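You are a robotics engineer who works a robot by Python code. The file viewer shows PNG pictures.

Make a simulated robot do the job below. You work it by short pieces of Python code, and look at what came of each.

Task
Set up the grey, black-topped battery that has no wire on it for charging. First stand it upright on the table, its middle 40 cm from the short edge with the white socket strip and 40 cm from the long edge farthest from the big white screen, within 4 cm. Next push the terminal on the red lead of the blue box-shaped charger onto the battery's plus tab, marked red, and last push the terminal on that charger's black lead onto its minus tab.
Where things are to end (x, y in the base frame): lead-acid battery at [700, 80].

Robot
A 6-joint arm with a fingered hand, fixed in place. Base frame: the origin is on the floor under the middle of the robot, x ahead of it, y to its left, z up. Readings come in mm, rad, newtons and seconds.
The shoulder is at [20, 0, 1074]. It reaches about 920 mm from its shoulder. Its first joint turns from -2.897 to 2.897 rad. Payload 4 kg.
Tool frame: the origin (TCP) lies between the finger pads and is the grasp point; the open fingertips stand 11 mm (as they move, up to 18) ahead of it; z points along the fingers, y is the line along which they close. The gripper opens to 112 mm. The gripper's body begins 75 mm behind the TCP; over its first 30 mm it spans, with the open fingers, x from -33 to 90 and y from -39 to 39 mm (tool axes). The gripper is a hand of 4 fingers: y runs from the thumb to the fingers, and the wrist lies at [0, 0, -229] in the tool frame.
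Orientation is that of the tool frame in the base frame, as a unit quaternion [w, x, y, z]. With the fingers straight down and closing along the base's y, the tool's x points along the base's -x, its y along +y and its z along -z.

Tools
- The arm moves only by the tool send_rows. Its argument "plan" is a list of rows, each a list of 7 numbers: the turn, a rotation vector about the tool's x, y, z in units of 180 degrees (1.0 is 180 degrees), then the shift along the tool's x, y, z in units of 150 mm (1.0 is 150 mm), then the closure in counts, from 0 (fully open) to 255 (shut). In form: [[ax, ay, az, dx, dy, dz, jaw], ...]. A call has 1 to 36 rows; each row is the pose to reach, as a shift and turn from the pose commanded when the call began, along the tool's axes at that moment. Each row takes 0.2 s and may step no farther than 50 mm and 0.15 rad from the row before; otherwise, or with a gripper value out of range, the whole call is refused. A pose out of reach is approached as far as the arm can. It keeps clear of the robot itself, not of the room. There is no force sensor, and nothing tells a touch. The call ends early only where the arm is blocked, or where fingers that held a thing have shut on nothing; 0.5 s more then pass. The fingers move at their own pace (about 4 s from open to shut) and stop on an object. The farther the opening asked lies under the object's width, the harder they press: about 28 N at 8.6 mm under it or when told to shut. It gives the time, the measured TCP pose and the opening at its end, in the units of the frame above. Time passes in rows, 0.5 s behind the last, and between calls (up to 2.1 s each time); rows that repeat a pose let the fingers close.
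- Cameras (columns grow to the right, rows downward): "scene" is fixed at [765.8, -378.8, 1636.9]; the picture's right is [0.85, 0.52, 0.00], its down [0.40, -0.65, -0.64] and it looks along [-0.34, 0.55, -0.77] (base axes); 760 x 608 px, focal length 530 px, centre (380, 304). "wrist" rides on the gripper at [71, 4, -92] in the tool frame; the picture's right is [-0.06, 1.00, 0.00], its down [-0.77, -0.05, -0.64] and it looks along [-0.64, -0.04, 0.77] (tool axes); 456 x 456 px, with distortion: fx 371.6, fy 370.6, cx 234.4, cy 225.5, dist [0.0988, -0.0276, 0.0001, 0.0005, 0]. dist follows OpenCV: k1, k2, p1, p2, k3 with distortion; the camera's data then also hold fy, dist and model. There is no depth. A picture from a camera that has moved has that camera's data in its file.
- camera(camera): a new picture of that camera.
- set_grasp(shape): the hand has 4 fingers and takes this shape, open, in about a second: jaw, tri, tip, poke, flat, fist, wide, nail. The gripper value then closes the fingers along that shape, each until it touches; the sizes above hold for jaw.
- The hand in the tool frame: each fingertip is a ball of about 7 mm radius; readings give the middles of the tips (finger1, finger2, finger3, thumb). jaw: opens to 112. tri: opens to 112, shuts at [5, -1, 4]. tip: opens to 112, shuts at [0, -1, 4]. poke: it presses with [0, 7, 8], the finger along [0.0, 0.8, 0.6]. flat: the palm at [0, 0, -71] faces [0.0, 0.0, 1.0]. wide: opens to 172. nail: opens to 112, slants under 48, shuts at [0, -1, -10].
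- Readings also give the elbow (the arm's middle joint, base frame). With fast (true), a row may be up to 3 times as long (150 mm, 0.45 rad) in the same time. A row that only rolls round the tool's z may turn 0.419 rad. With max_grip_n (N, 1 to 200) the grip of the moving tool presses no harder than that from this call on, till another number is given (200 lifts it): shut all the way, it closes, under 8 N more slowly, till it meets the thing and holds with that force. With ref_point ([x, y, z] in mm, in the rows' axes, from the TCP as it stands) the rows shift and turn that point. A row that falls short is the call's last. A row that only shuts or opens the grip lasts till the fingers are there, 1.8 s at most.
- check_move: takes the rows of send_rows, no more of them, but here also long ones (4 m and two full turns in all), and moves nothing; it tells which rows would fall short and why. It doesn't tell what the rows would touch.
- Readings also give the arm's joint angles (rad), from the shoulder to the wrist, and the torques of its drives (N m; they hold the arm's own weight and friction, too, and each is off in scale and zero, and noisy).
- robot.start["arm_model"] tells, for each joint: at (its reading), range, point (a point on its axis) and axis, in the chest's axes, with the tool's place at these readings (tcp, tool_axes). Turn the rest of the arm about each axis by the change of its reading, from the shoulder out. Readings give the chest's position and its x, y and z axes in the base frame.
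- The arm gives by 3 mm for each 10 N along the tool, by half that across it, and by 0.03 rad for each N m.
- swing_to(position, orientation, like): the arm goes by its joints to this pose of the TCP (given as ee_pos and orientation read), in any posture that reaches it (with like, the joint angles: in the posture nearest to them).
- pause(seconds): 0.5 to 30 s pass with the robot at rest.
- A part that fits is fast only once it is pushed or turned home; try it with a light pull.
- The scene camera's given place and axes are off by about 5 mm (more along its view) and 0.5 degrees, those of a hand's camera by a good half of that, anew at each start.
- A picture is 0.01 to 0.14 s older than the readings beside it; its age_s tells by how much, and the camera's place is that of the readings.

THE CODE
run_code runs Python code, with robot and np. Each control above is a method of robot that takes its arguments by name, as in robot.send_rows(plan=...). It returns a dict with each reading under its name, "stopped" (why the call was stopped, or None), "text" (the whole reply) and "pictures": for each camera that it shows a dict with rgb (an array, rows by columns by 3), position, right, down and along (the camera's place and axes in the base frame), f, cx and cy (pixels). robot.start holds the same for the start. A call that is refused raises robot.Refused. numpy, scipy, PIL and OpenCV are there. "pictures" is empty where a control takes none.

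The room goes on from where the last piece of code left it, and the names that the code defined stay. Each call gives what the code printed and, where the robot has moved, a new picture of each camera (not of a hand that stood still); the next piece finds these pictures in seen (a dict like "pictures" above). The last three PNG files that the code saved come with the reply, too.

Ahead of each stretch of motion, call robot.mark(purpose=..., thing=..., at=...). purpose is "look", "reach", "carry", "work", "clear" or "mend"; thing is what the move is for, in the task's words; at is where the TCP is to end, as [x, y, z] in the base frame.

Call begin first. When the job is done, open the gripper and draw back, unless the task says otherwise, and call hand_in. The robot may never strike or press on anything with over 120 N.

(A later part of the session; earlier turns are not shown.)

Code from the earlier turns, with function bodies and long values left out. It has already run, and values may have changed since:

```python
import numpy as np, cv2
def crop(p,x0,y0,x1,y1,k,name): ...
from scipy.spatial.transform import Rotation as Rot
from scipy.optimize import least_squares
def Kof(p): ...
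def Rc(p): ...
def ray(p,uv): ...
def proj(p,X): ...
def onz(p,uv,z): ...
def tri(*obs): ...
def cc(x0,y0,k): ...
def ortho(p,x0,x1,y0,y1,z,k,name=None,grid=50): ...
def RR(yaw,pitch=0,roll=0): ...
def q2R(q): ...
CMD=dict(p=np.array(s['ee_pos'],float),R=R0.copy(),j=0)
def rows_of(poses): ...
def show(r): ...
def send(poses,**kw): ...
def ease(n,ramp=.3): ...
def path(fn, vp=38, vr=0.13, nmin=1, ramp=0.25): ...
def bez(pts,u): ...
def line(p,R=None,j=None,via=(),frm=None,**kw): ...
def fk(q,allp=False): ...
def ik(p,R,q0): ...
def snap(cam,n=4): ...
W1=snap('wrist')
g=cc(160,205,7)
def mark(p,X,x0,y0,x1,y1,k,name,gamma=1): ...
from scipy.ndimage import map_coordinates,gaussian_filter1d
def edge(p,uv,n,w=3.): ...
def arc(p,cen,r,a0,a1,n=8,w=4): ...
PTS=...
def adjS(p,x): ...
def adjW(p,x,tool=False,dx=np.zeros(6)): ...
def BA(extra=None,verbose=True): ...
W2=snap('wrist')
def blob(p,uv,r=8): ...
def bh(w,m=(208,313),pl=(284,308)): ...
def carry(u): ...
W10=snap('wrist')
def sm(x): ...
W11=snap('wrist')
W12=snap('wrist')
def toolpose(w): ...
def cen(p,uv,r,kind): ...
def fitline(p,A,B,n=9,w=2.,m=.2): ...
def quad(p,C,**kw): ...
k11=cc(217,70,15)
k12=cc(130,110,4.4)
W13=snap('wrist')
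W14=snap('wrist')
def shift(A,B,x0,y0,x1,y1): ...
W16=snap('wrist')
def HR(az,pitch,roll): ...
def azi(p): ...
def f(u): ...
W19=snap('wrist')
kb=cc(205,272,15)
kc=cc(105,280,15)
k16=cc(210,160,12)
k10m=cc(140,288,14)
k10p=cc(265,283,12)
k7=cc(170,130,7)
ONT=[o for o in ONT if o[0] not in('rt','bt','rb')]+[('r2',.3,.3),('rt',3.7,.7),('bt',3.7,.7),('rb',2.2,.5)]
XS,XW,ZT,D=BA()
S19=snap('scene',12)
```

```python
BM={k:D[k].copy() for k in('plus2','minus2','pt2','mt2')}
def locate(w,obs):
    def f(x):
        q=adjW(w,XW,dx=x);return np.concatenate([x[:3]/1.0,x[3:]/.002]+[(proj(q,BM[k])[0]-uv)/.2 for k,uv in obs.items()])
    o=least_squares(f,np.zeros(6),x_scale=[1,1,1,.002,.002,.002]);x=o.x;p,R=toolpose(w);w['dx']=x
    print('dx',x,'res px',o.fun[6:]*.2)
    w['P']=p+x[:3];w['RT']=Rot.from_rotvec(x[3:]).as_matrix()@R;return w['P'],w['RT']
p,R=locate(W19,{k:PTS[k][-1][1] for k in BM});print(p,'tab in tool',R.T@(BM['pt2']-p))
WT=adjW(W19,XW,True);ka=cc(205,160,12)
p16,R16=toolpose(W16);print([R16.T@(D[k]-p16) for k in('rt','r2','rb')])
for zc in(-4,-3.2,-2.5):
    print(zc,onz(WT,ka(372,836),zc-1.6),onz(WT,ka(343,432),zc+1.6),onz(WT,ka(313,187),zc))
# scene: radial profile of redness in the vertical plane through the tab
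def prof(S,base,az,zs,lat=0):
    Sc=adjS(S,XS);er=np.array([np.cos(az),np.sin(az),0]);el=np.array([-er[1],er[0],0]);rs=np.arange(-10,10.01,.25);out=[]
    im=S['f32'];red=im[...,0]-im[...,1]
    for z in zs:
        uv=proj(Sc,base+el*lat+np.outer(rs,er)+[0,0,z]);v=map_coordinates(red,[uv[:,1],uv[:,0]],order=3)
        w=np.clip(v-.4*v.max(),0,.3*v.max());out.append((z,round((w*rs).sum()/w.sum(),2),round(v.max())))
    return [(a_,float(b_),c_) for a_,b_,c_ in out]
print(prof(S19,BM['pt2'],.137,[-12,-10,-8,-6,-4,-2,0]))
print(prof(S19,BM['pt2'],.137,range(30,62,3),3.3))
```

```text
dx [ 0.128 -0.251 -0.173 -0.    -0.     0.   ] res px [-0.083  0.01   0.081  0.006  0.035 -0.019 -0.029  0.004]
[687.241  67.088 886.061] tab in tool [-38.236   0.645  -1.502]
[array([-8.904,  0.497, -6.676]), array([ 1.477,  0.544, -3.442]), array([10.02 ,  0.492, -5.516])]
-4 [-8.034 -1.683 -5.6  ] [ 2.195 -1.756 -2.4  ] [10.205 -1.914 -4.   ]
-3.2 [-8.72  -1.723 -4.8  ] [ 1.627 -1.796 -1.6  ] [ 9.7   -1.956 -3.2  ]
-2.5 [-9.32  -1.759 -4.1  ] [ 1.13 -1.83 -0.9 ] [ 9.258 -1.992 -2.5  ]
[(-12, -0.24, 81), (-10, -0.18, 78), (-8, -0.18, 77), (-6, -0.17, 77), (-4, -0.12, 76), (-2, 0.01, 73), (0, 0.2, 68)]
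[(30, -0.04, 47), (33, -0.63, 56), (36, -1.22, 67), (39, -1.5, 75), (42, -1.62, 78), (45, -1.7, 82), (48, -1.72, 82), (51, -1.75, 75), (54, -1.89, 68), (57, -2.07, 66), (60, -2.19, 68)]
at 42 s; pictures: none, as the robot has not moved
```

```python
MO=np.array([-8.8,-1.75,-3.05])
def HP(p,j=255): p=np.array(p,float);return (p,HR(azi(p),np.pi/2,np.pi),j)
def hmove(p,n,j=255,hold=0,**kw):
    p0=CMD['p'].copy();p=np.array(p,float);return send([HP(p0+(p-p0)*u,j) for u in list(ease(n,.4))+[1]*hold],**kw)
print(BM['pt2']-W19['RT']@MO)
robot.mark(purpose='carry',thing="terminal on the charger's red lead",at=[689,65,860])
r=hmove([687.8,63.3,862],5)
W20=snap('wrist');S20=snap('scene',8);print(toolpose(W20)[0])
mark(adjW(W20,XW),np.array(list(BM.values())),90,160,290,300,5.5,'a.png',.7)
mark(W20,None,190,160,275,275,9,'b.png',.6)
```

```text
[689.037  64.854 856.626]
{'stopped': None, 'time_s': 43.5, 'ee_pos': [688.9, 65.1, 862.7], 'orientation': [-0.035, 0.706, 0.035, 0.706], 'gripper_width': 1.9, 'fingertips': [[19.0, 64.6, 3.0], [0.1, 5.8, -8.7], [-19.7, 65.6, 2.7], [-0.1, -11.8, -10.0]], 'joint angles': [-0.103, 1.255, 0.0, 1.803, 0.049, -1.487, 1.62], 'joint torques': [-0.44, -22.05, 1.29, -2.06, 0.05, -1.05, 0.08]}
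 err [1.1 1.8 0.7] [ 0.    -0.     0.004]
[688.846  64.77  862.142]
at 44 s; pictures: scene, wrist, a.png, b.png
```

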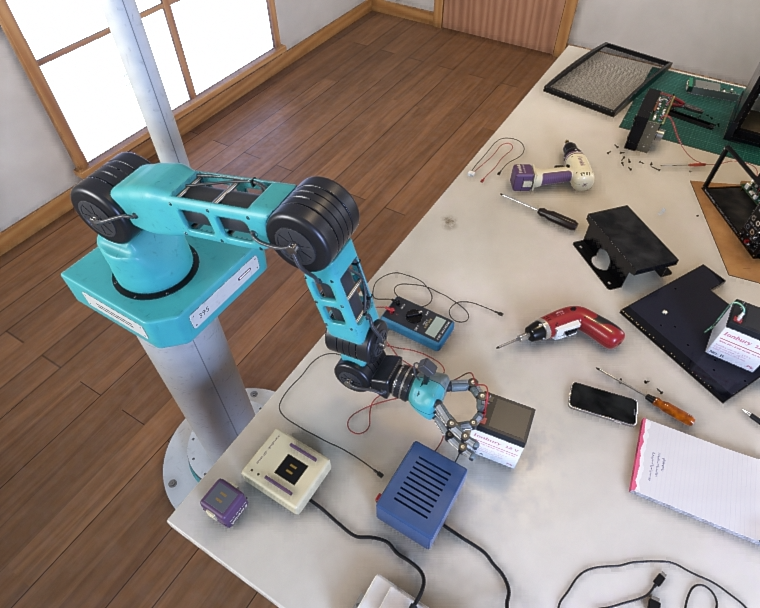

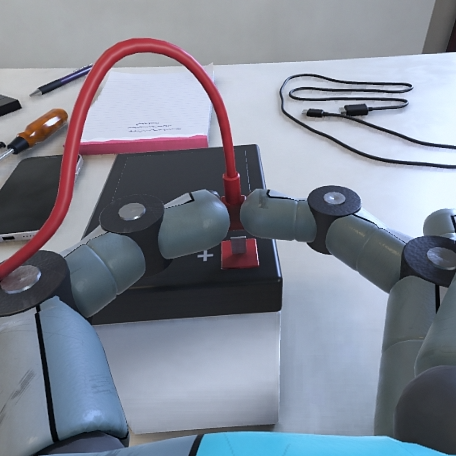

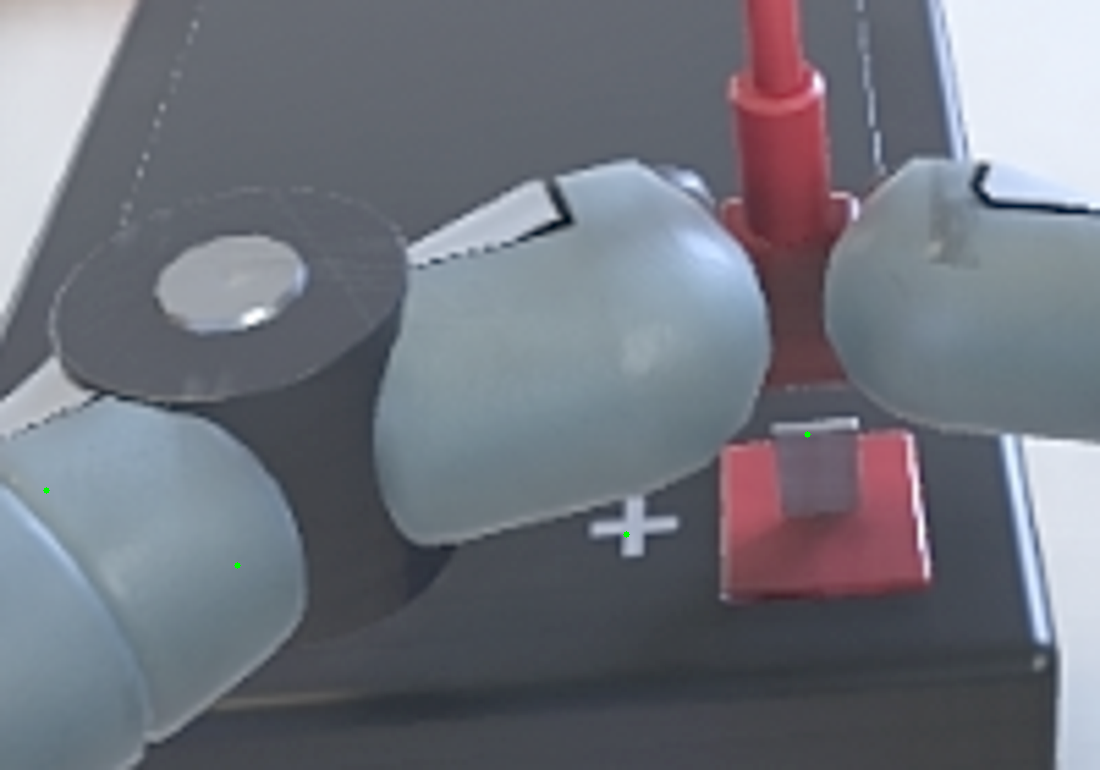

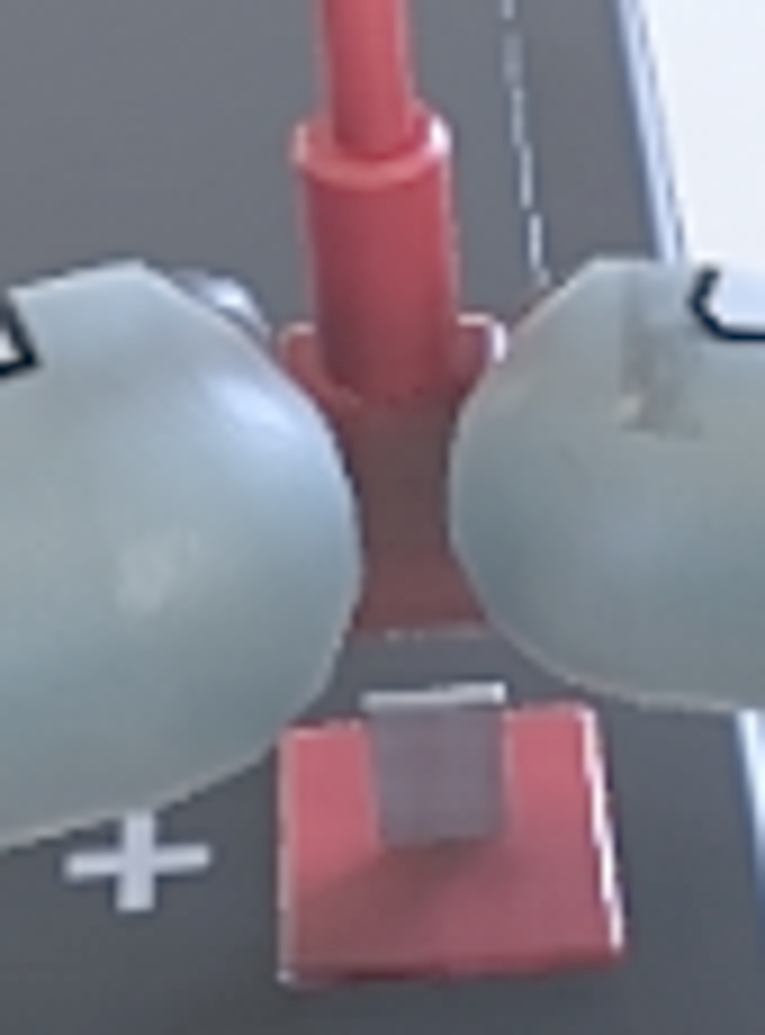

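```python
k9=cc(190,160,9)
BO=(BM['pt2']+BM['mt2'])/2-[0,0,7];eY=BM['mt2']-BM['pt2'];eY[2]=0;eY/=np.linalg.norm(eY);eX=np.array([eY[1],-eY[0],0]);RB=np.array([eX,eY,[0,0,1]]).T
def epts(p,A,B,n=10,w=3.):
    A=np.array(A,float);B=np.array(B,float);d_=(B-A)/np.linalg.norm(B-A);nn=np.array([-d_[1],d_[0]])
    return [edge(p,A+(B-A)*k,nn,w)[0] for k in np.linspace(0,1,n)]
def tob(w,pts,z): return np.array([RB.T@(onz(adjW(w,XW,dx=w['dx']),uv,BO[2]+z)-BO) for uv in pts])
EZ=dict(right=(1,-1.3),left=(1,-.8),back=(0,-.2),front=(0,-15.3))
E19=dict(right=epts(W19,(273,245),(284.5,312)),back=epts(W19,(150,192),(190,189.5),5)+epts(W19,(243,186),(258,185),3,2),front=epts(W19,(115,360.5),(275,349.5)))
EV={}
for k,v in E19.items(): q=tob(W19,v,EZ[k][1])[:,EZ[k][0]];EV[k]=np.median(q);print(k,q)
def locate(w,obs,E={}):
    def f(x):
        w['dx']=x;q=adjW(w,XW,dx=x)
        return np.concatenate([x[:3]/.6,x[3:]/.0015]+[(proj(q,BM[k])[0]-uv)/.2 for k,uv in obs.items()]+[(tob(w,v,EZ[k][1])[:,EZ[k][0]]-EV[k])/(.6 if k=='back' else .3) for k,v in E.items()])
    o=least_squares(f,np.zeros(6),x_scale=[1,1,1,.002,.002,.002],loss='soft_l1');x=o.x;p,R=toolpose(w);w['dx']=x
    print('dx',x,'res',o.fun[6:].round(1))
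    w['P']=p+x[:3];w['RT']=Rot.from_rotvec(x[3:]).as_matrix()@R;return w['P'],w['RT']
E20=dict(right=epts(W20,(274.5,242),(280,272),5)+epts(W20,(258.5,152),(263.5,183),5),back=epts(W20,(125,152.5),(215,147)),front=epts(W20,(100,324),(272,311)))
p,R=locate(W20,dict(pt2=k9(433,694),plus2=k9(139,863)),E20);print(p,'tab-mouth in tool',R.T@(BM['pt2']-p)-MO)
print('left',tob(W20,epts(W20,(114,160),(92,215)),-.8)[:,1])
print(shift(W19,W20,222,172,243,186))
print(prof(S20,BM['pt2'],.137,range(12,36,3),0))
mark(adjS(S20,XS),np.array([D['pt2']+[0,0,z] for z in (-6.5,0,10,20,30)]),470,395,500,435,26,'a.png',.8)
```

```text
right [-33.46  -33.483 -33.504 -33.523 -33.54  -33.555 -33.569 -33.581 -33.592 -34.756]
back [74.717 74.746 74.865 74.79  74.805 74.947 74.987 74.836]
front [-12.709 -12.67  -12.736 -12.703 -12.732 -12.782 -12.771 -12.699 -12.727 -12.774]
dx [-0.349  0.45  -0.318  0.001 -0.001  0.001] res [ 0.7  2.1 -0.2 -0.3 -0.  -0.  -0.   0.   0.  -0.8 -0.2 -0.3 -0.5 -0.3  0.   0.1 -0.5 -0.4 -0.2 -0.3 -0.6 -0.3  0.2  0.3  0.   0.1  0.3 -0.  -0.2
 -0.1 -0.5  0.2 -0.3 -0.5]
[688.497  65.22  861.824] tab-mouth in tool [-5.199  0.43   0.494]
left [33.961 34.089 34.06  34.076 34.135 34.05  34.1   34.101 34.099 34.221]
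(array([-2.356,  0.83 ]), 0.564)
[(12, 0.44, 62), (15, 0.38, 68), (18, 0.38, 72), (21, 0.26, 78), (24, 0.14, 78), (27, 0.03, 71), (30, -0.15, 62), (33, -0.37, 59)]
at 44 s; pictures: a.png
```

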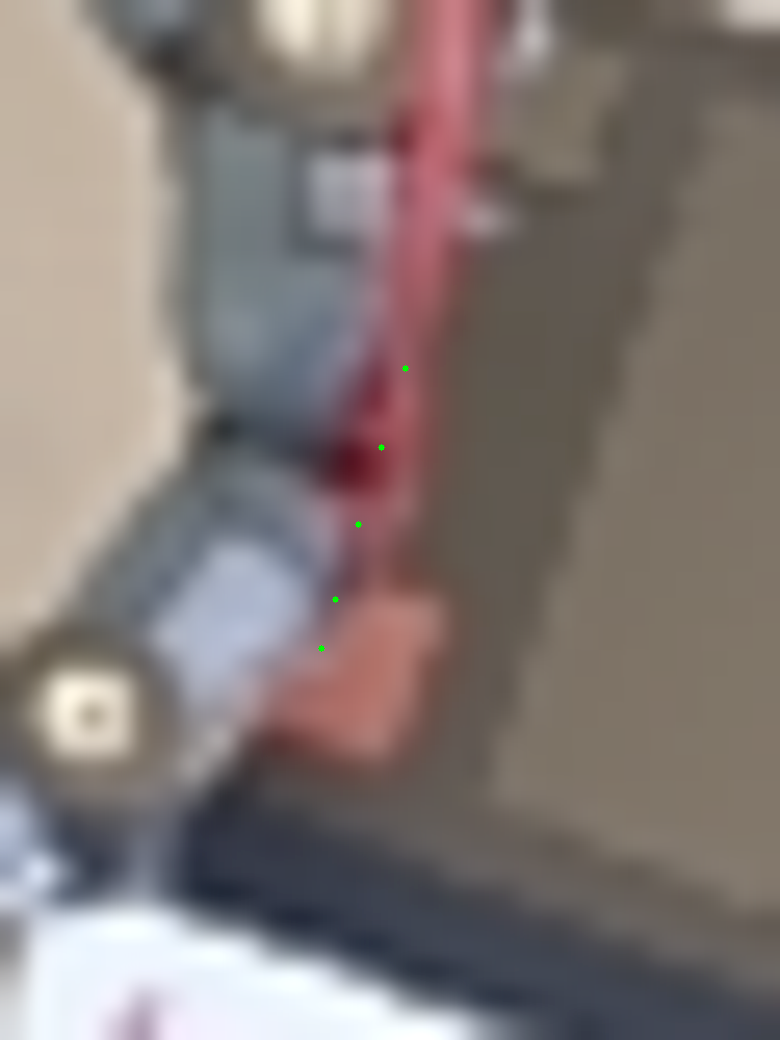

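```python
EV['left']=34.1
robot.mark(purpose='work',thing="red lead's terminal onto the plus tab",at=[689,65,850])
r=hmove([687.8,62.9,854.8],6,hold=1)
W21=snap('wrist');S21=snap('scene',8);print(toolpose(W21)[0])
mark(W21,None,190,160,275,275,9,'b.png',.6)
def autoE(w,spec):
    q=adjW(w,XW,dx=w.get('dx',np.zeros(6)));E={}
    for k,a0,a1,n in spec:
        ax,z=EZ[k];P=[[EV[k],a_,z] if ax==0 else [a_,EV[k],z] for a_ in(a0,a1)];uv=proj(q,BO+np.array(P)@RB.T)
        E.setdefault(k,[]).extend(epts(w,uv[0],uv[1],n,4))
    return E
SP=[('right',-10,-4,3),('right',45,68,5),('left',45,68,5),('back',-12,28,8),('front',-28,18,10)]
p,R=locate(W21,{},autoE(W21,SP));print(p,'tab-mouth in tool',R.T@(BM['pt2']-p)-MO)
```

```text
{'stopped': None, 'time_s': 45.0, 'ee_pos': [688.7, 63.0, 855.1], 'orientation': [-0.035, 0.706, 0.035, 0.706], 'gripper_width': 1.9, 'fingertips': [[19.0, 64.6, 3.0], [0.1, 5.8, -8.7], [-19.7, 65.6, 2.7], [-0.1, -11.8, -10.0]], 'joint angles': [-0.105, 1.276, 0.0, 1.787, 0.072, -1.492, 1.642], 'joint torques': [-0.46, -21.06, 1.32, -2.12, 0.09, -1.05, 0.02]}
 err [0.9 0.1 0.3] [ 0.    -0.     0.005]
[688.882  63.59  854.186]
dx [-0.33   0.623  0.079 -0.    -0.     0.001] res [ 0.1  0.2  0.2  0.1  0.2  0.1  0.1 -3.2  0.1  0.2  0.2 -0.1 -1.   0.2 -0.  -0.2 -0.5 -0.5  0.3 -0.4  4.9 -0.1 -0.2 -0.1  0.1  0.4  0.2 -0.3 -0.1
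 -0.   0.2]
[688.553  64.214 854.264] tab-mouth in tool [ 2.36  -0.592  0.552]
at 45 s; pictures: scene, wrist, b.png
```

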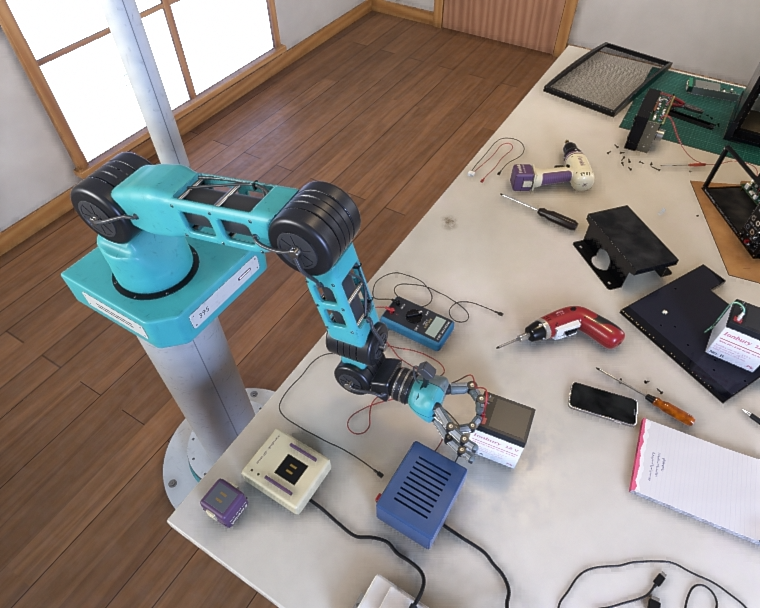

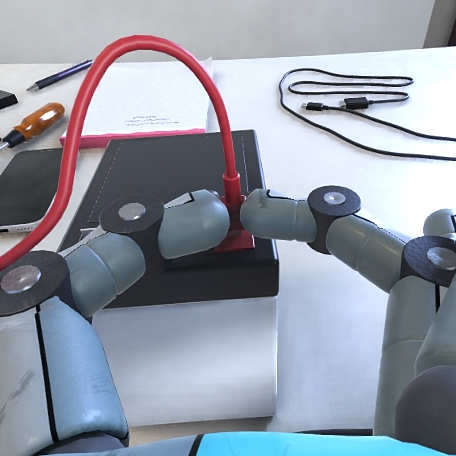

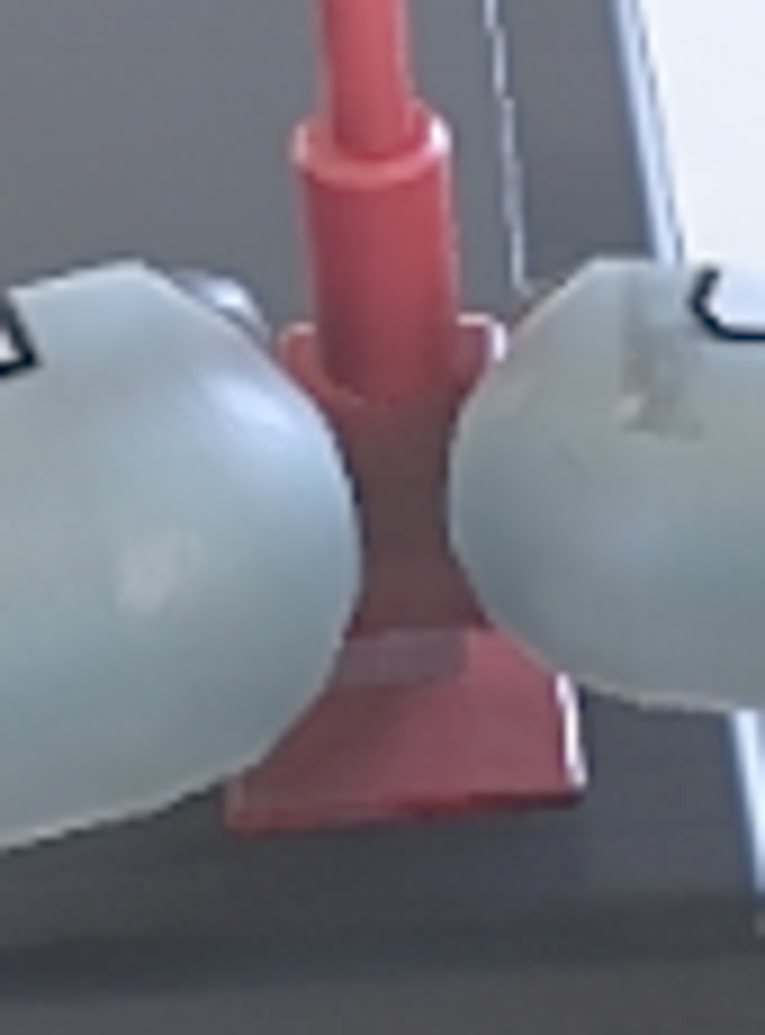

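```python
r=hmove([687.9,63.3,850.8],5,hold=1,max_grip_n=12)
W22=snap('wrist');print(toolpose(W22)[0])
mark(W22,None,190,150,275,265,9,'b.png',.6)
p,R=locate(W22,{},autoE(W22,SP));print(p,'tab-mouth in tool',R.T@(BM['pt2']-p)-MO)
```

```text
{'stopped': None, 'time_s': 46.3, 'ee_pos': [688.7, 63.1, 850.9], 'orientation': [-0.036, 0.706, 0.035, 0.706], 'gripper_width': 1.6, 'fingertips': [[19.0, 64.6, 3.0], [0.1, 5.8, -8.7], [-18.9, 65.1, 2.8], [-0.1, -11.8, -10.0]], 'joint angles': [-0.103, 1.285, 0.0, 1.782, 0.066, -1.496, 1.639], 'joint torques': [-0.07, -21.73, 1.28, -2.04, 0.11, -0.86, 0.08]}
 err [ 0.8 -0.2  0.1] [0.001 0.    0.006]
[688.687  63.043 850.267]
dx [-0.055  1.182  0.11   0.     0.001  0.001] res [ 0.1  0.1  7.8  0.1  0.  -0.1  0.  -0.1 -0.2 -0.  -0.1 -0.6 -1.4 -0.1  0.5  0.   0.   0.2  0.5  0.4  0.7 -0.1 -0.2 -0.   0.3 -0.3  0.   0.   0.2
  0.  -4.5]
[688.632  64.225 850.377] tab-mouth in tool [ 6.241 -0.583  0.475]
at 46 s; pictures: scene, wrist, b.png
```

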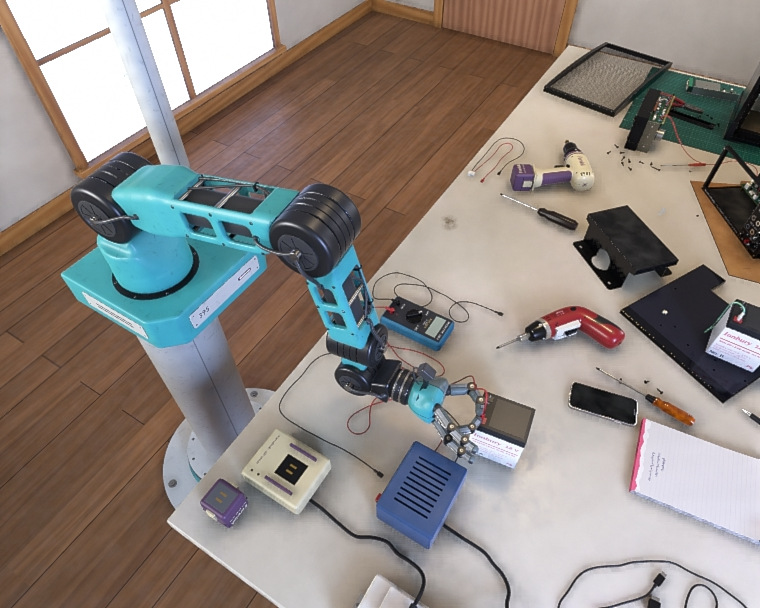

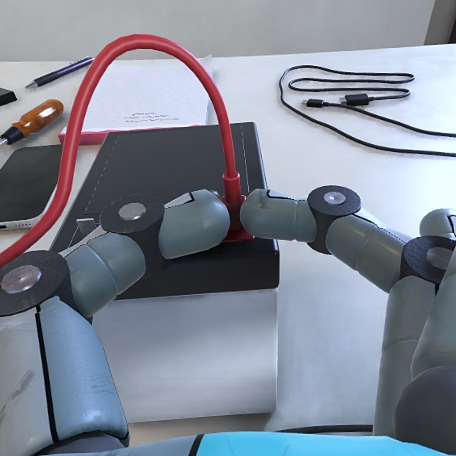

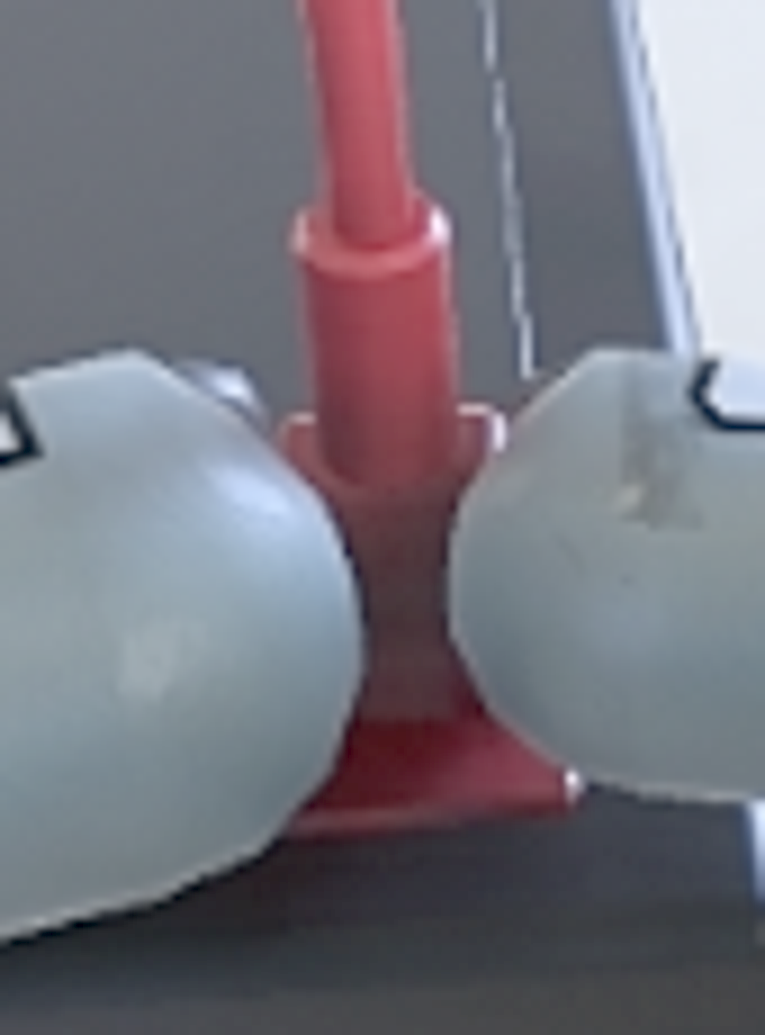

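```python
r=hmove([687.9,63.4,848.3],3,hold=1,max_grip_n=18)
W23=snap('wrist');print(toolpose(W23)[0])
mark(W23,None,190,150,275,265,9,'b.png',.6)
p,R=locate(W23,{},autoE(W23,SP));print(p,'tab-mouth in tool',R.T@(BM['pt2']-p)-MO)
```

```text
{'stopped': None, 'time_s': 47.3, 'ee_pos': [689.4, 63.5, 851.2], 'orientation': [-0.035, 0.704, 0.034, 0.708], 'gripper_width': 0.2, 'fingertips': [[19.0, 64.6, 3.0], [0.7, 7.4, -9.0], [-18.9, 65.1, 2.8], [-0.1, -11.8, -10.0]], 'joint angles': [-0.101, 1.286, 0.0, 1.778, 0.04, -1.499, 1.611], 'joint torques': [-2.05, -17.36, 1.25, 0.36, -0.2, 0.79, 0.07]}
 err [1.5 0.1 2.9] [ 0.002 -0.006  0.003]
[689.438  63.975 850.957]
dx [-0.651  0.911 -0.51  -0.     0.001  0.001] res [-0.4  0.5  0.7  0.   0.2 -0.1 -0.1 -0.  -0.1  0.1  0.  -0.3 -1.4 -0.2  0.4 -0.6  0.3  0.6  0.4  0.3  0.4 -0.4 -0.2  0.   0.2  0.   0.1  0.   0.3
  0.4 -1.9]
[688.787  64.887 850.448] tab-mouth in tool [6.19  0.061 0.236]
at 47 s; pictures: scene, wrist, b.png
```

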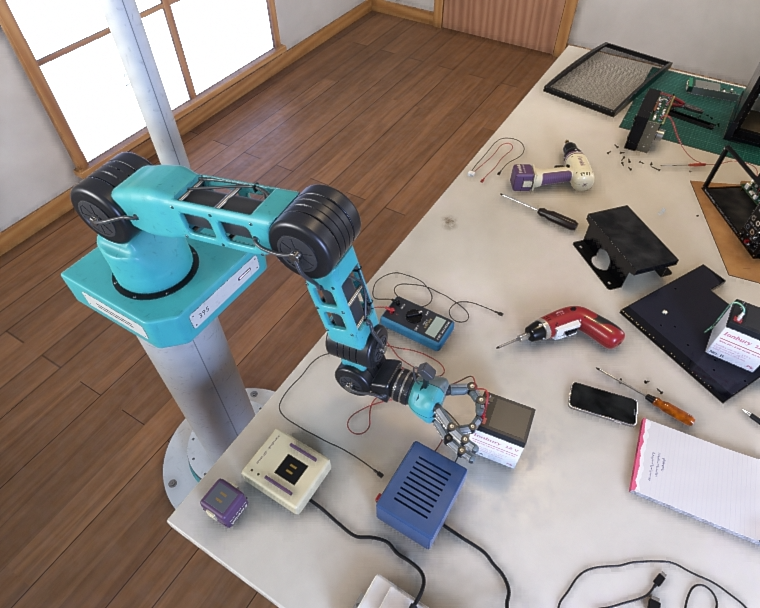

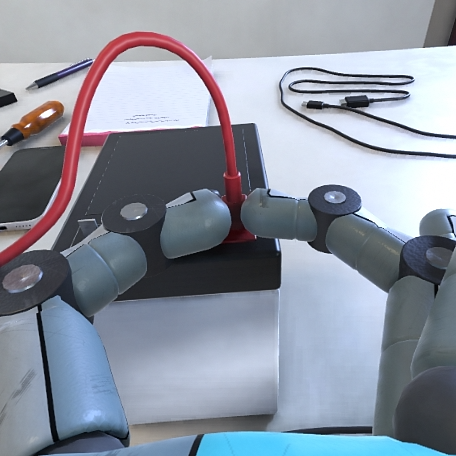

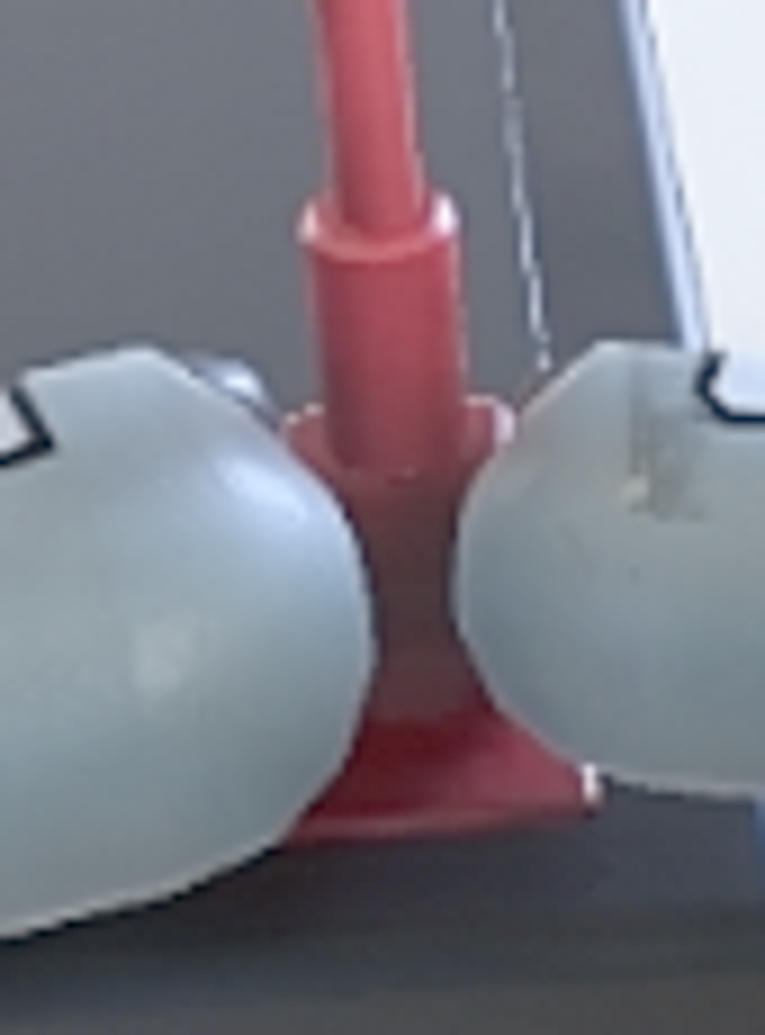

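```python
r=hmove([687.9,63.6,845.5],3,hold=1)
W24=snap('wrist');print(toolpose(W24)[0])
mark(W24,None,190,150,275,265,9,'b.png',.6)
p,R=locate(W24,{},autoE(W24,SP));print(p,'tab-mouth in tool',R.T@(BM['pt2']-p)-MO)
```

```text
{'stopped': None, 'time_s': 48.1, 'ee_pos': [689.5, 63.5, 851.1], 'orientation': [-0.035, 0.704, 0.035, 0.709], 'gripper_width': 0.2, 'fingertips': [[19.0, 64.6, 3.0], [0.7, 7.4, -9.0], [-18.9, 65.1, 2.8], [-0.1, -11.8, -10.0]], 'joint angles': [-0.101, 1.288, 0.0, 1.777, 0.051, -1.501, 1.62], 'joint torques': [-0.79, -14.85, 1.47, 0.73, -0.01, 1.91, 0.08]}
 err [ 1.6 -0.1  5.6] [ 0.    -0.007  0.004]
[689.452  63.395 850.598]
dx [-0.674  1.309 -0.046  0.     0.     0.002] res [ 0.7  0.6  5.4 -0.3 -0.3 -0.4 -0.2 -0.2 -0.   0.  -0.1 -0.3 -1.5 -0.1 -0.1  0.1  0.5  0.4  0.2 -0.2  0.5 -0.  -0.1  0.3  0.2 -0.1  0.   0.2  0.3
 -0.1 -4.2]
[688.779  64.704 850.553] tab-mouth in tool [ 6.091 -0.127  0.261]
at 48 s; pictures: scene, wrist, b.png
```

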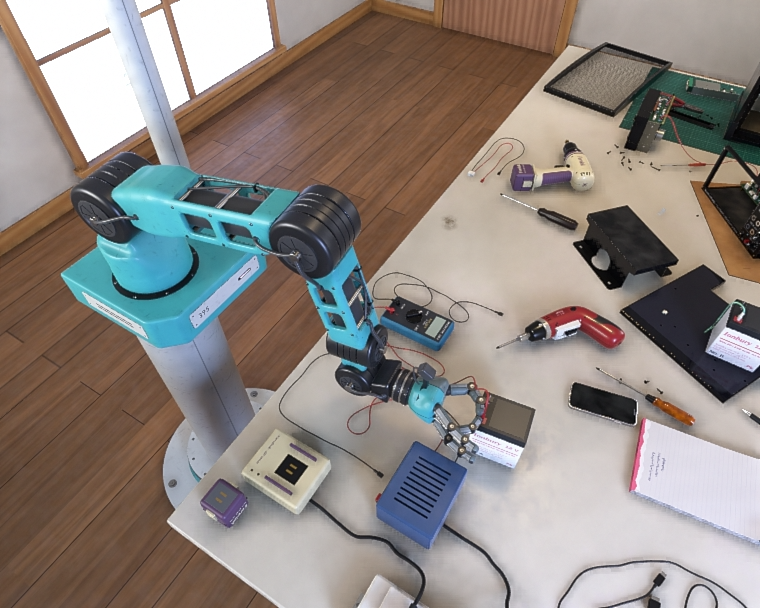

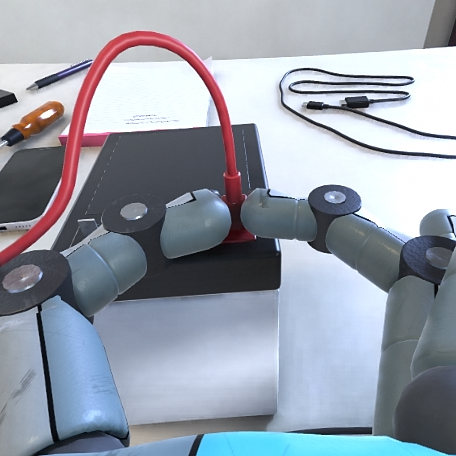

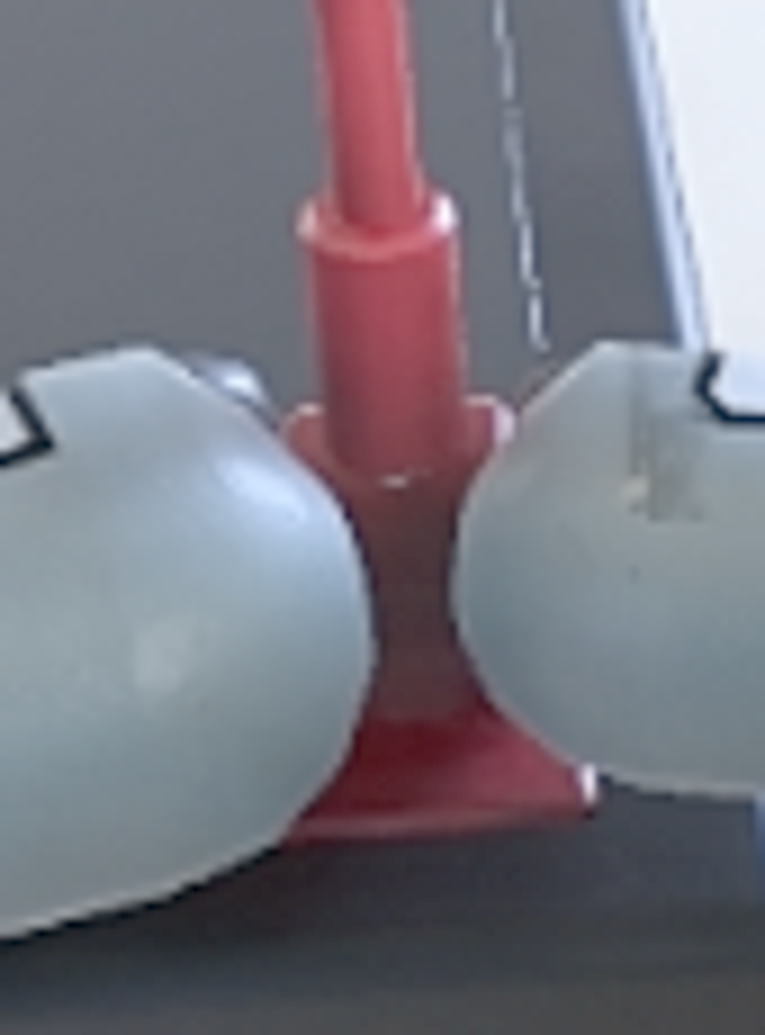

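```python
r=hmove([687.9,63.6,852.8],4,hold=1)
W25=snap('wrist');print(toolpose(W25)[0])
mark(W25,None,190,150,275,265,9,'b.png',.6)
p,R=locate(W25,{},autoE(W25,SP));print(p,'tab-mouth in tool',R.T@(BM['pt2']-p)-MO)
```

```text
{'stopped': None, 'time_s': 49.2, 'ee_pos': [689.8, 64.3, 852.0], 'orientation': [-0.035, 0.707, 0.035, 0.706], 'gripper_width': 0.0, 'fingertips': [[19.0, 64.6, 3.0], [0.7, 7.4, -9.0], [-18.9, 65.1, 2.8], [-0.1, -11.8, -10.0]], 'joint angles': [-0.103, 1.281, 0.0, 1.784, 0.056, -1.492, 1.627], 'joint torques': [0.05, -22.1, 1.56, -2.42, 0.2, -1.29, 0.1]}
 err [ 1.9  0.7 -0.8] [-0.     0.001  0.004]
[689.145  64.022 851.341]
dx [-0.59   0.894  0.244  0.    -0.     0.001] res [-0.1  0.3  0.3 -0.2  0.  -0.2 -0.3 -0.2  0.1  0.2  0.2  0.1 -1.6 -0.4 -0.4  1.4  0.2 -0.2 -0.2 -0.1 -0.1 -0.1 -0.1 -0.3 -0.1  0.1  0.1  0.1 -0.1
  0.1  1.1]
[688.555  64.916 851.585] tab-mouth in tool [5.035 0.11  0.484]
at 49 s; pictures: scene, wrist, b.png
```

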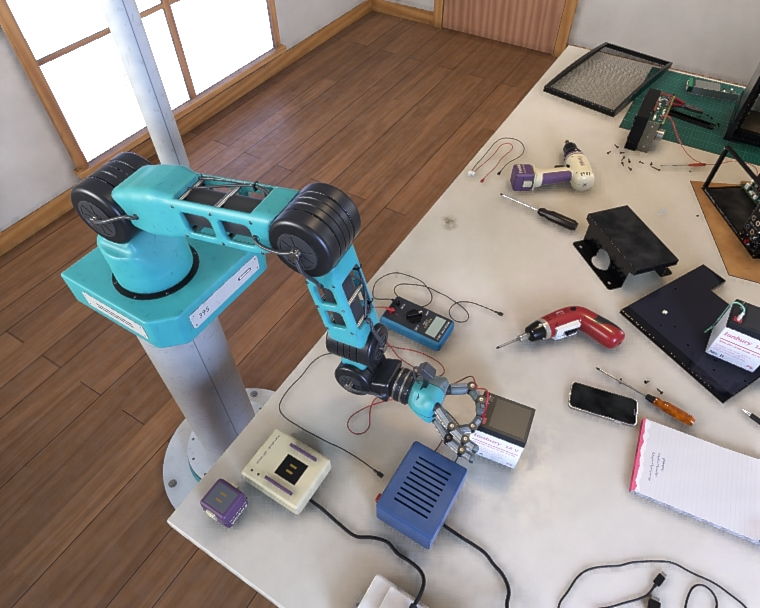

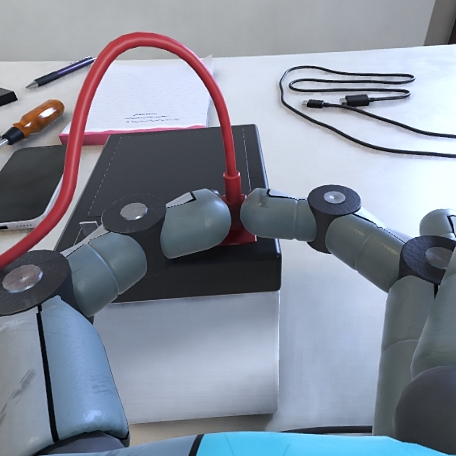

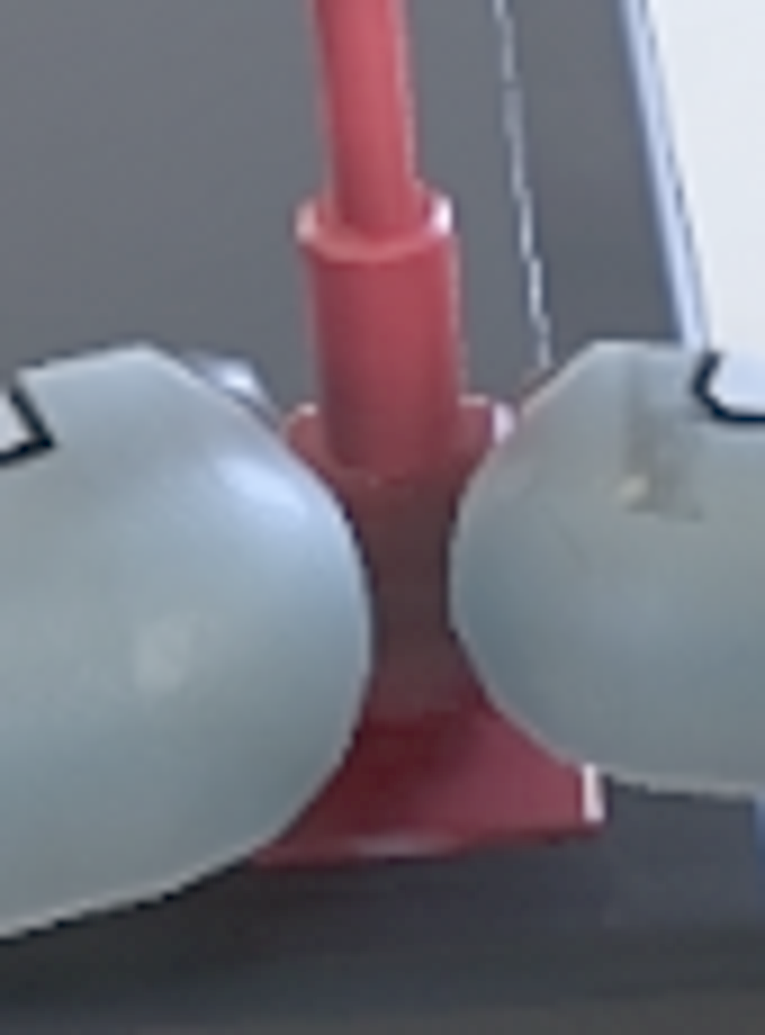

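```python
k9b=cc(190,150,9)
def onX(w,uv,X):
    o,v=ray(adjW(w,XW,dx=w['dx']),uv);o=RB.T@(o-BO);v=RB.T@v;return o+v*(X-o[0])/v[0]
print('pad: tab base',onX(W20,k9(441,843),-.4),onX(W19,kb(652,386),-.4),onX(W21,k9(400,682),-.4))
print('pad near bottom',tob(W20,[k9(452,977)],0),'near top',tob(W20,[k9(452,958)],.8),'far top',tob(W20,[k9(550,710)],.8))
for w,m,pd in((W22,(420,719),(420,829)),(W24,(425,718),(420,833)),(W25,(425,716),(420,858))):
    print([onX(w,k9b(*m),X)[2].round(2) for X in(-1.4,-1.9,-2.4)],tob(w,[k9b(*pd)],0))
# thumb knuckle from both cameras
Sc=adjS(S20,XS);w=adjW(W20,XW,dx=W20['dx'])
for nm,us,uw in(('thumb',cen(S20,(482,395.5),3,'light'),(131.5,211)),('finger',cen(S20,(473,422),3,'light'),(334,197))):
    X,er=tri((Sc,us),(w,uw));print(nm,W20['RT'].T@(X-W20['P']),er)
mark(W24,None,40,170,290,320,4.4,'a.png',.5)
S25=snap('scene');crop(S25,425,360,525,470,9,'b.png')
```

```text
pad: tab base [ -0.4   -21.777   0.246] [ -0.4  -22.     0.38] [ -0.4   -21.809   0.609]
pad near bottom [[ -6.91  -21.852   0.   ]] near top [[ -6.76  -21.904   0.8  ]] far top [[  5.816 -26.238   0.8  ]]
[np.float64(0.04), np.float64(0.47), np.float64(0.89)] [[ -6.93  -22.422   0.   ]]
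[np.float64(0.44), np.float64(0.87), np.float64(1.29)] [[ -6.733 -21.986   0.   ]]
[np.float64(1.37), np.float64(1.8), np.float64(2.23)] [[ -7.02 -21.66   0.  ]]
thumb [  8.653 -27.304 -15.886] [0.23, 0.23]
finger [  7.449  24.421 -12.706] [0.12, 0.12]
at 49 s; pictures: a.png, b.png
```

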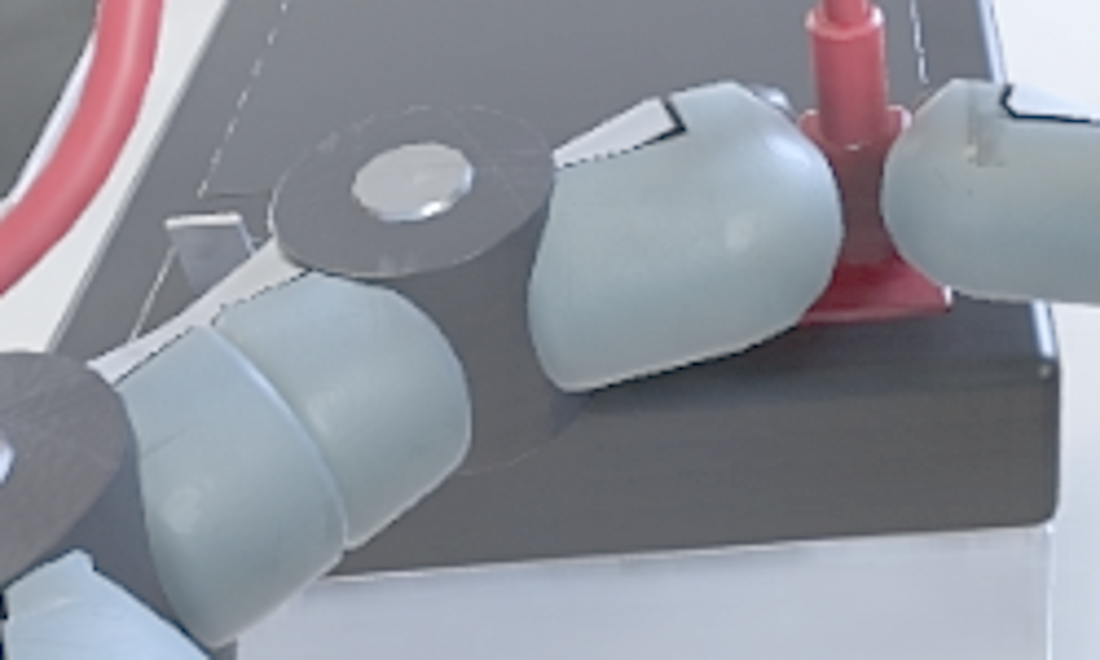

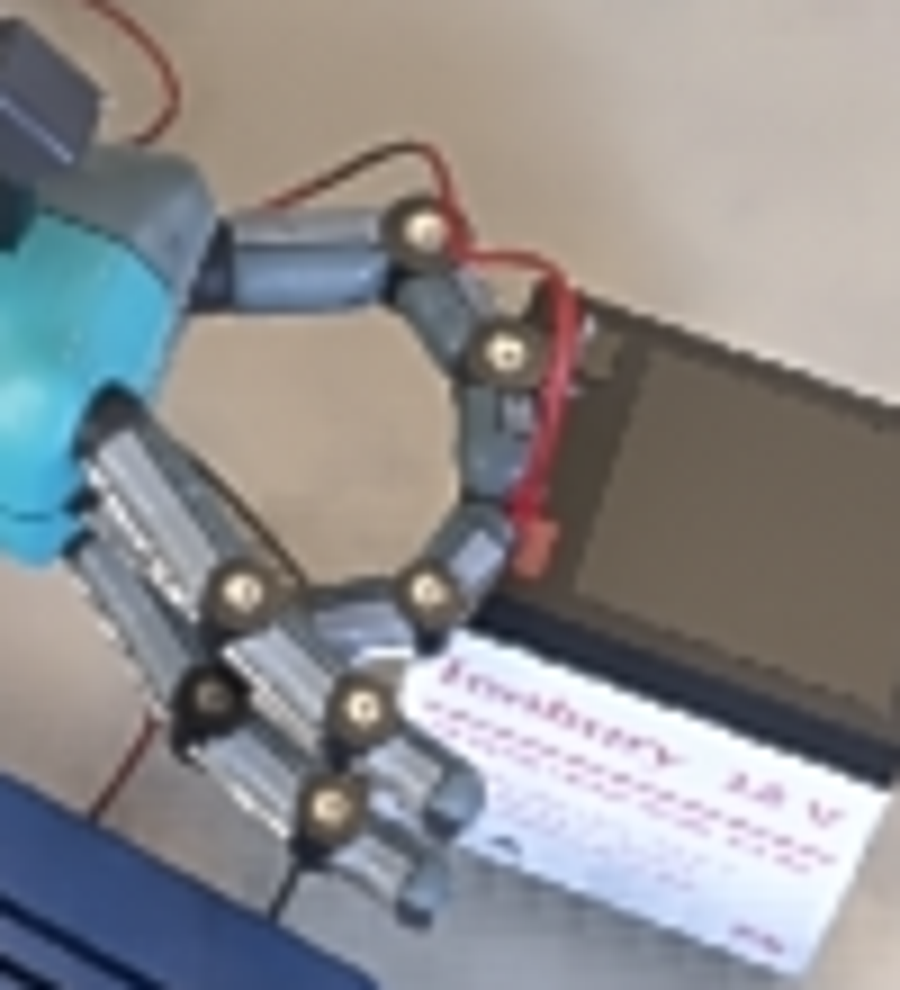

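```python
r=hmove([687.9,63.6,854.2],2,hold=1)
W26=snap('wrist');print(toolpose(W26)[0])
mark(W26,None,190,150,275,265,9,'b.png',.6)
p,R=locate(W26,{},autoE(W26,SP));print(p,'tab-mouth in tool',R.T@(BM['pt2']-p)-MO)
```

```text
{'stopped': None, 'time_s': 49.9, 'ee_pos': [689.8, 64.3, 852.2], 'orientation': [-0.035, 0.707, 0.035, 0.705], 'gripper_width': 0.0, 'fingertips': [[19.0, 64.6, 3.0], [0.7, 7.4, -9.0], [-18.9, 65.1, 2.8], [-0.1, -11.8, -10.0]], 'joint angles': [-0.103, 1.279, 0.0, 1.785, 0.054, -1.491, 1.625], 'joint torques': [-0.49, -25.53, 1.68, -3.68, 0.12, -2.67, 0.09]}
 err [ 1.9  0.7 -2. ] [-0.     0.003  0.004]
[689.22   64.128 851.884]
dx [-0.649  0.801 -0.261 -0.     0.     0.001] res [-0.2  0.3  0.4  0.1  0.2  0.1 -0.3 -0.  -0.1 -0.1  0.   0.1 -1.5 -0.4 -0.5  0.1 -0.1 -0.3  4.8  4.3 -0.  -0.1 -0.3 -0.4 -0.1 -0.   0.1 -0.2 -0.3
  0.1  2.6]
[688.571  64.93  851.622] tab-mouth in tool [4.995 0.12  0.473]
at 50 s; pictures: scene, wrist, b.png
```

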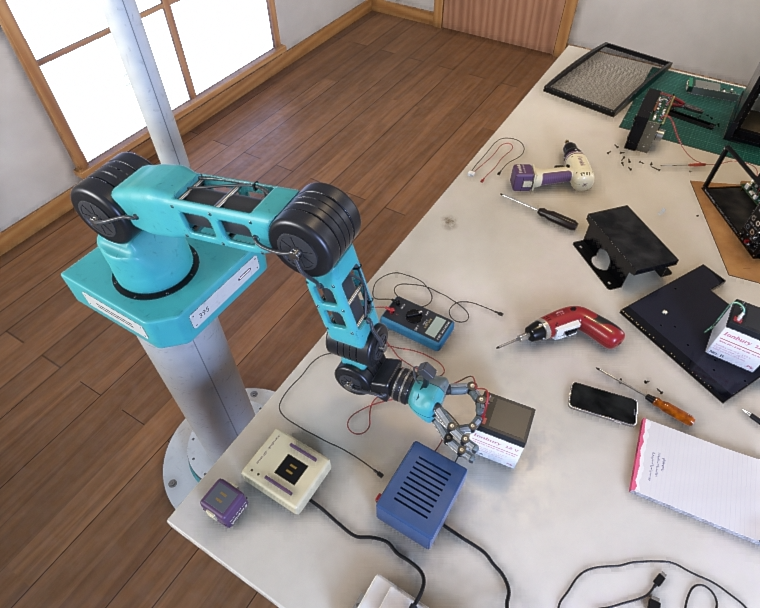

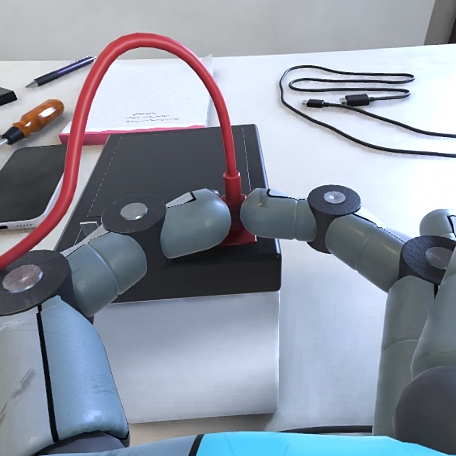

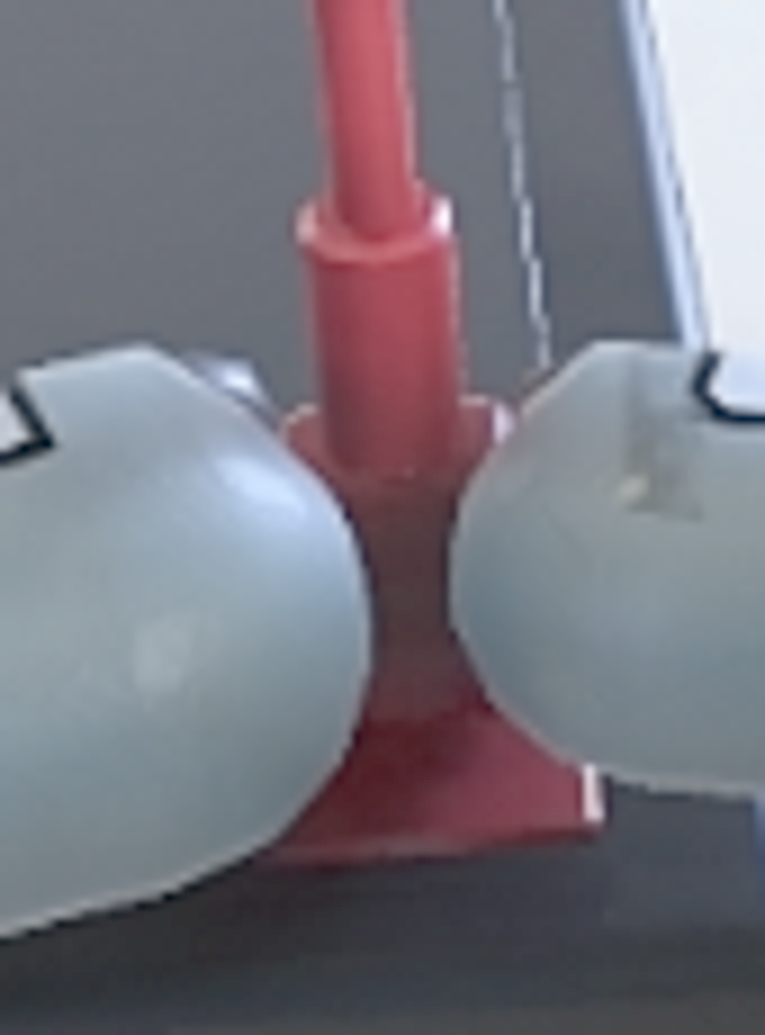

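```python
r=hmove([687.9,63.6,850.0],3,hold=1)
W27=snap('wrist')
p,R=locate(W27,{},autoE(W27,SP));print(p,'tab-mouth in tool',R.T@(BM['pt2']-p)-MO)
robot.mark(purpose='clear',thing="red lead's terminal",at=[640,59,865])
r=send([HP([687.9,63.6,850.0],214)])
W28=snap('wrist')
mark(W27,None,190,150,275,265,9,'a.png',.6);mark(W28,None,190,150,275,265,9,'b.png',.6)
```

```text
{'stopped': None, 'time_s': 50.8, 'ee_pos': [690.0, 64.4, 852.0], 'orientation': [-0.035, 0.705, 0.035, 0.707], 'gripper_width': 0.0, 'fingertips': [[19.0, 64.6, 3.0], [0.7, 7.4, -9.0], [-18.9, 65.1, 2.8], [-0.1, -11.8, -10.0]], 'joint angles': [-0.101, 1.285, 0.0, 1.78, 0.045, -1.497, 1.616], 'joint torques': [-1.1, -21.55, 1.34, -2.13, 0.11, -0.28, 0.16]}
 err [2.1 0.8 2. ] [ 0.    -0.003  0.004]
dx [-0.707  1.063  0.382  0.    -0.     0.001] res [ 0.   0.2  0.4 -0.  -0.1 -0.  -0.4 -0.2  0.2  0.2  0.4 -0.3 -1.5 -0.2  0.1  0.7  0.  -0.3 -0.2 -0.5 -0.  -0.2 -0.1 -0.1  0.1  0.3 -0.2 -0.1  0.2
 -0.1  1.2]
[688.674  65.023 851.573] tab-mouth in tool [5.059 0.206 0.337]
{'stopped': None, 'time_s': 52.5, 'ee_pos': [689.1, 64.7, 849.2], 'orientation': [-0.035, 0.706, 0.033, 0.706], 'gripper_width': 20.7, 'fingertips': [[18.7, 85.0, -8.9], [0.1, 16.3, -9.8], [-19.1, 84.8, -10.1], [0.0, -20.9, -11.1]], 'joint angles': [-0.103, 1.288, 0.0, 1.777, 0.045, -1.494, 1.616], 'joint torques': [-0.84, -21.39, 1.39, -1.48, 0.15, -0.79, 0.1]}
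 err [ 1.2  1.1 -0.8] [0.003 0.    0.001]
at 53 s; pictures: scene, wrist, a.png, b.png
```

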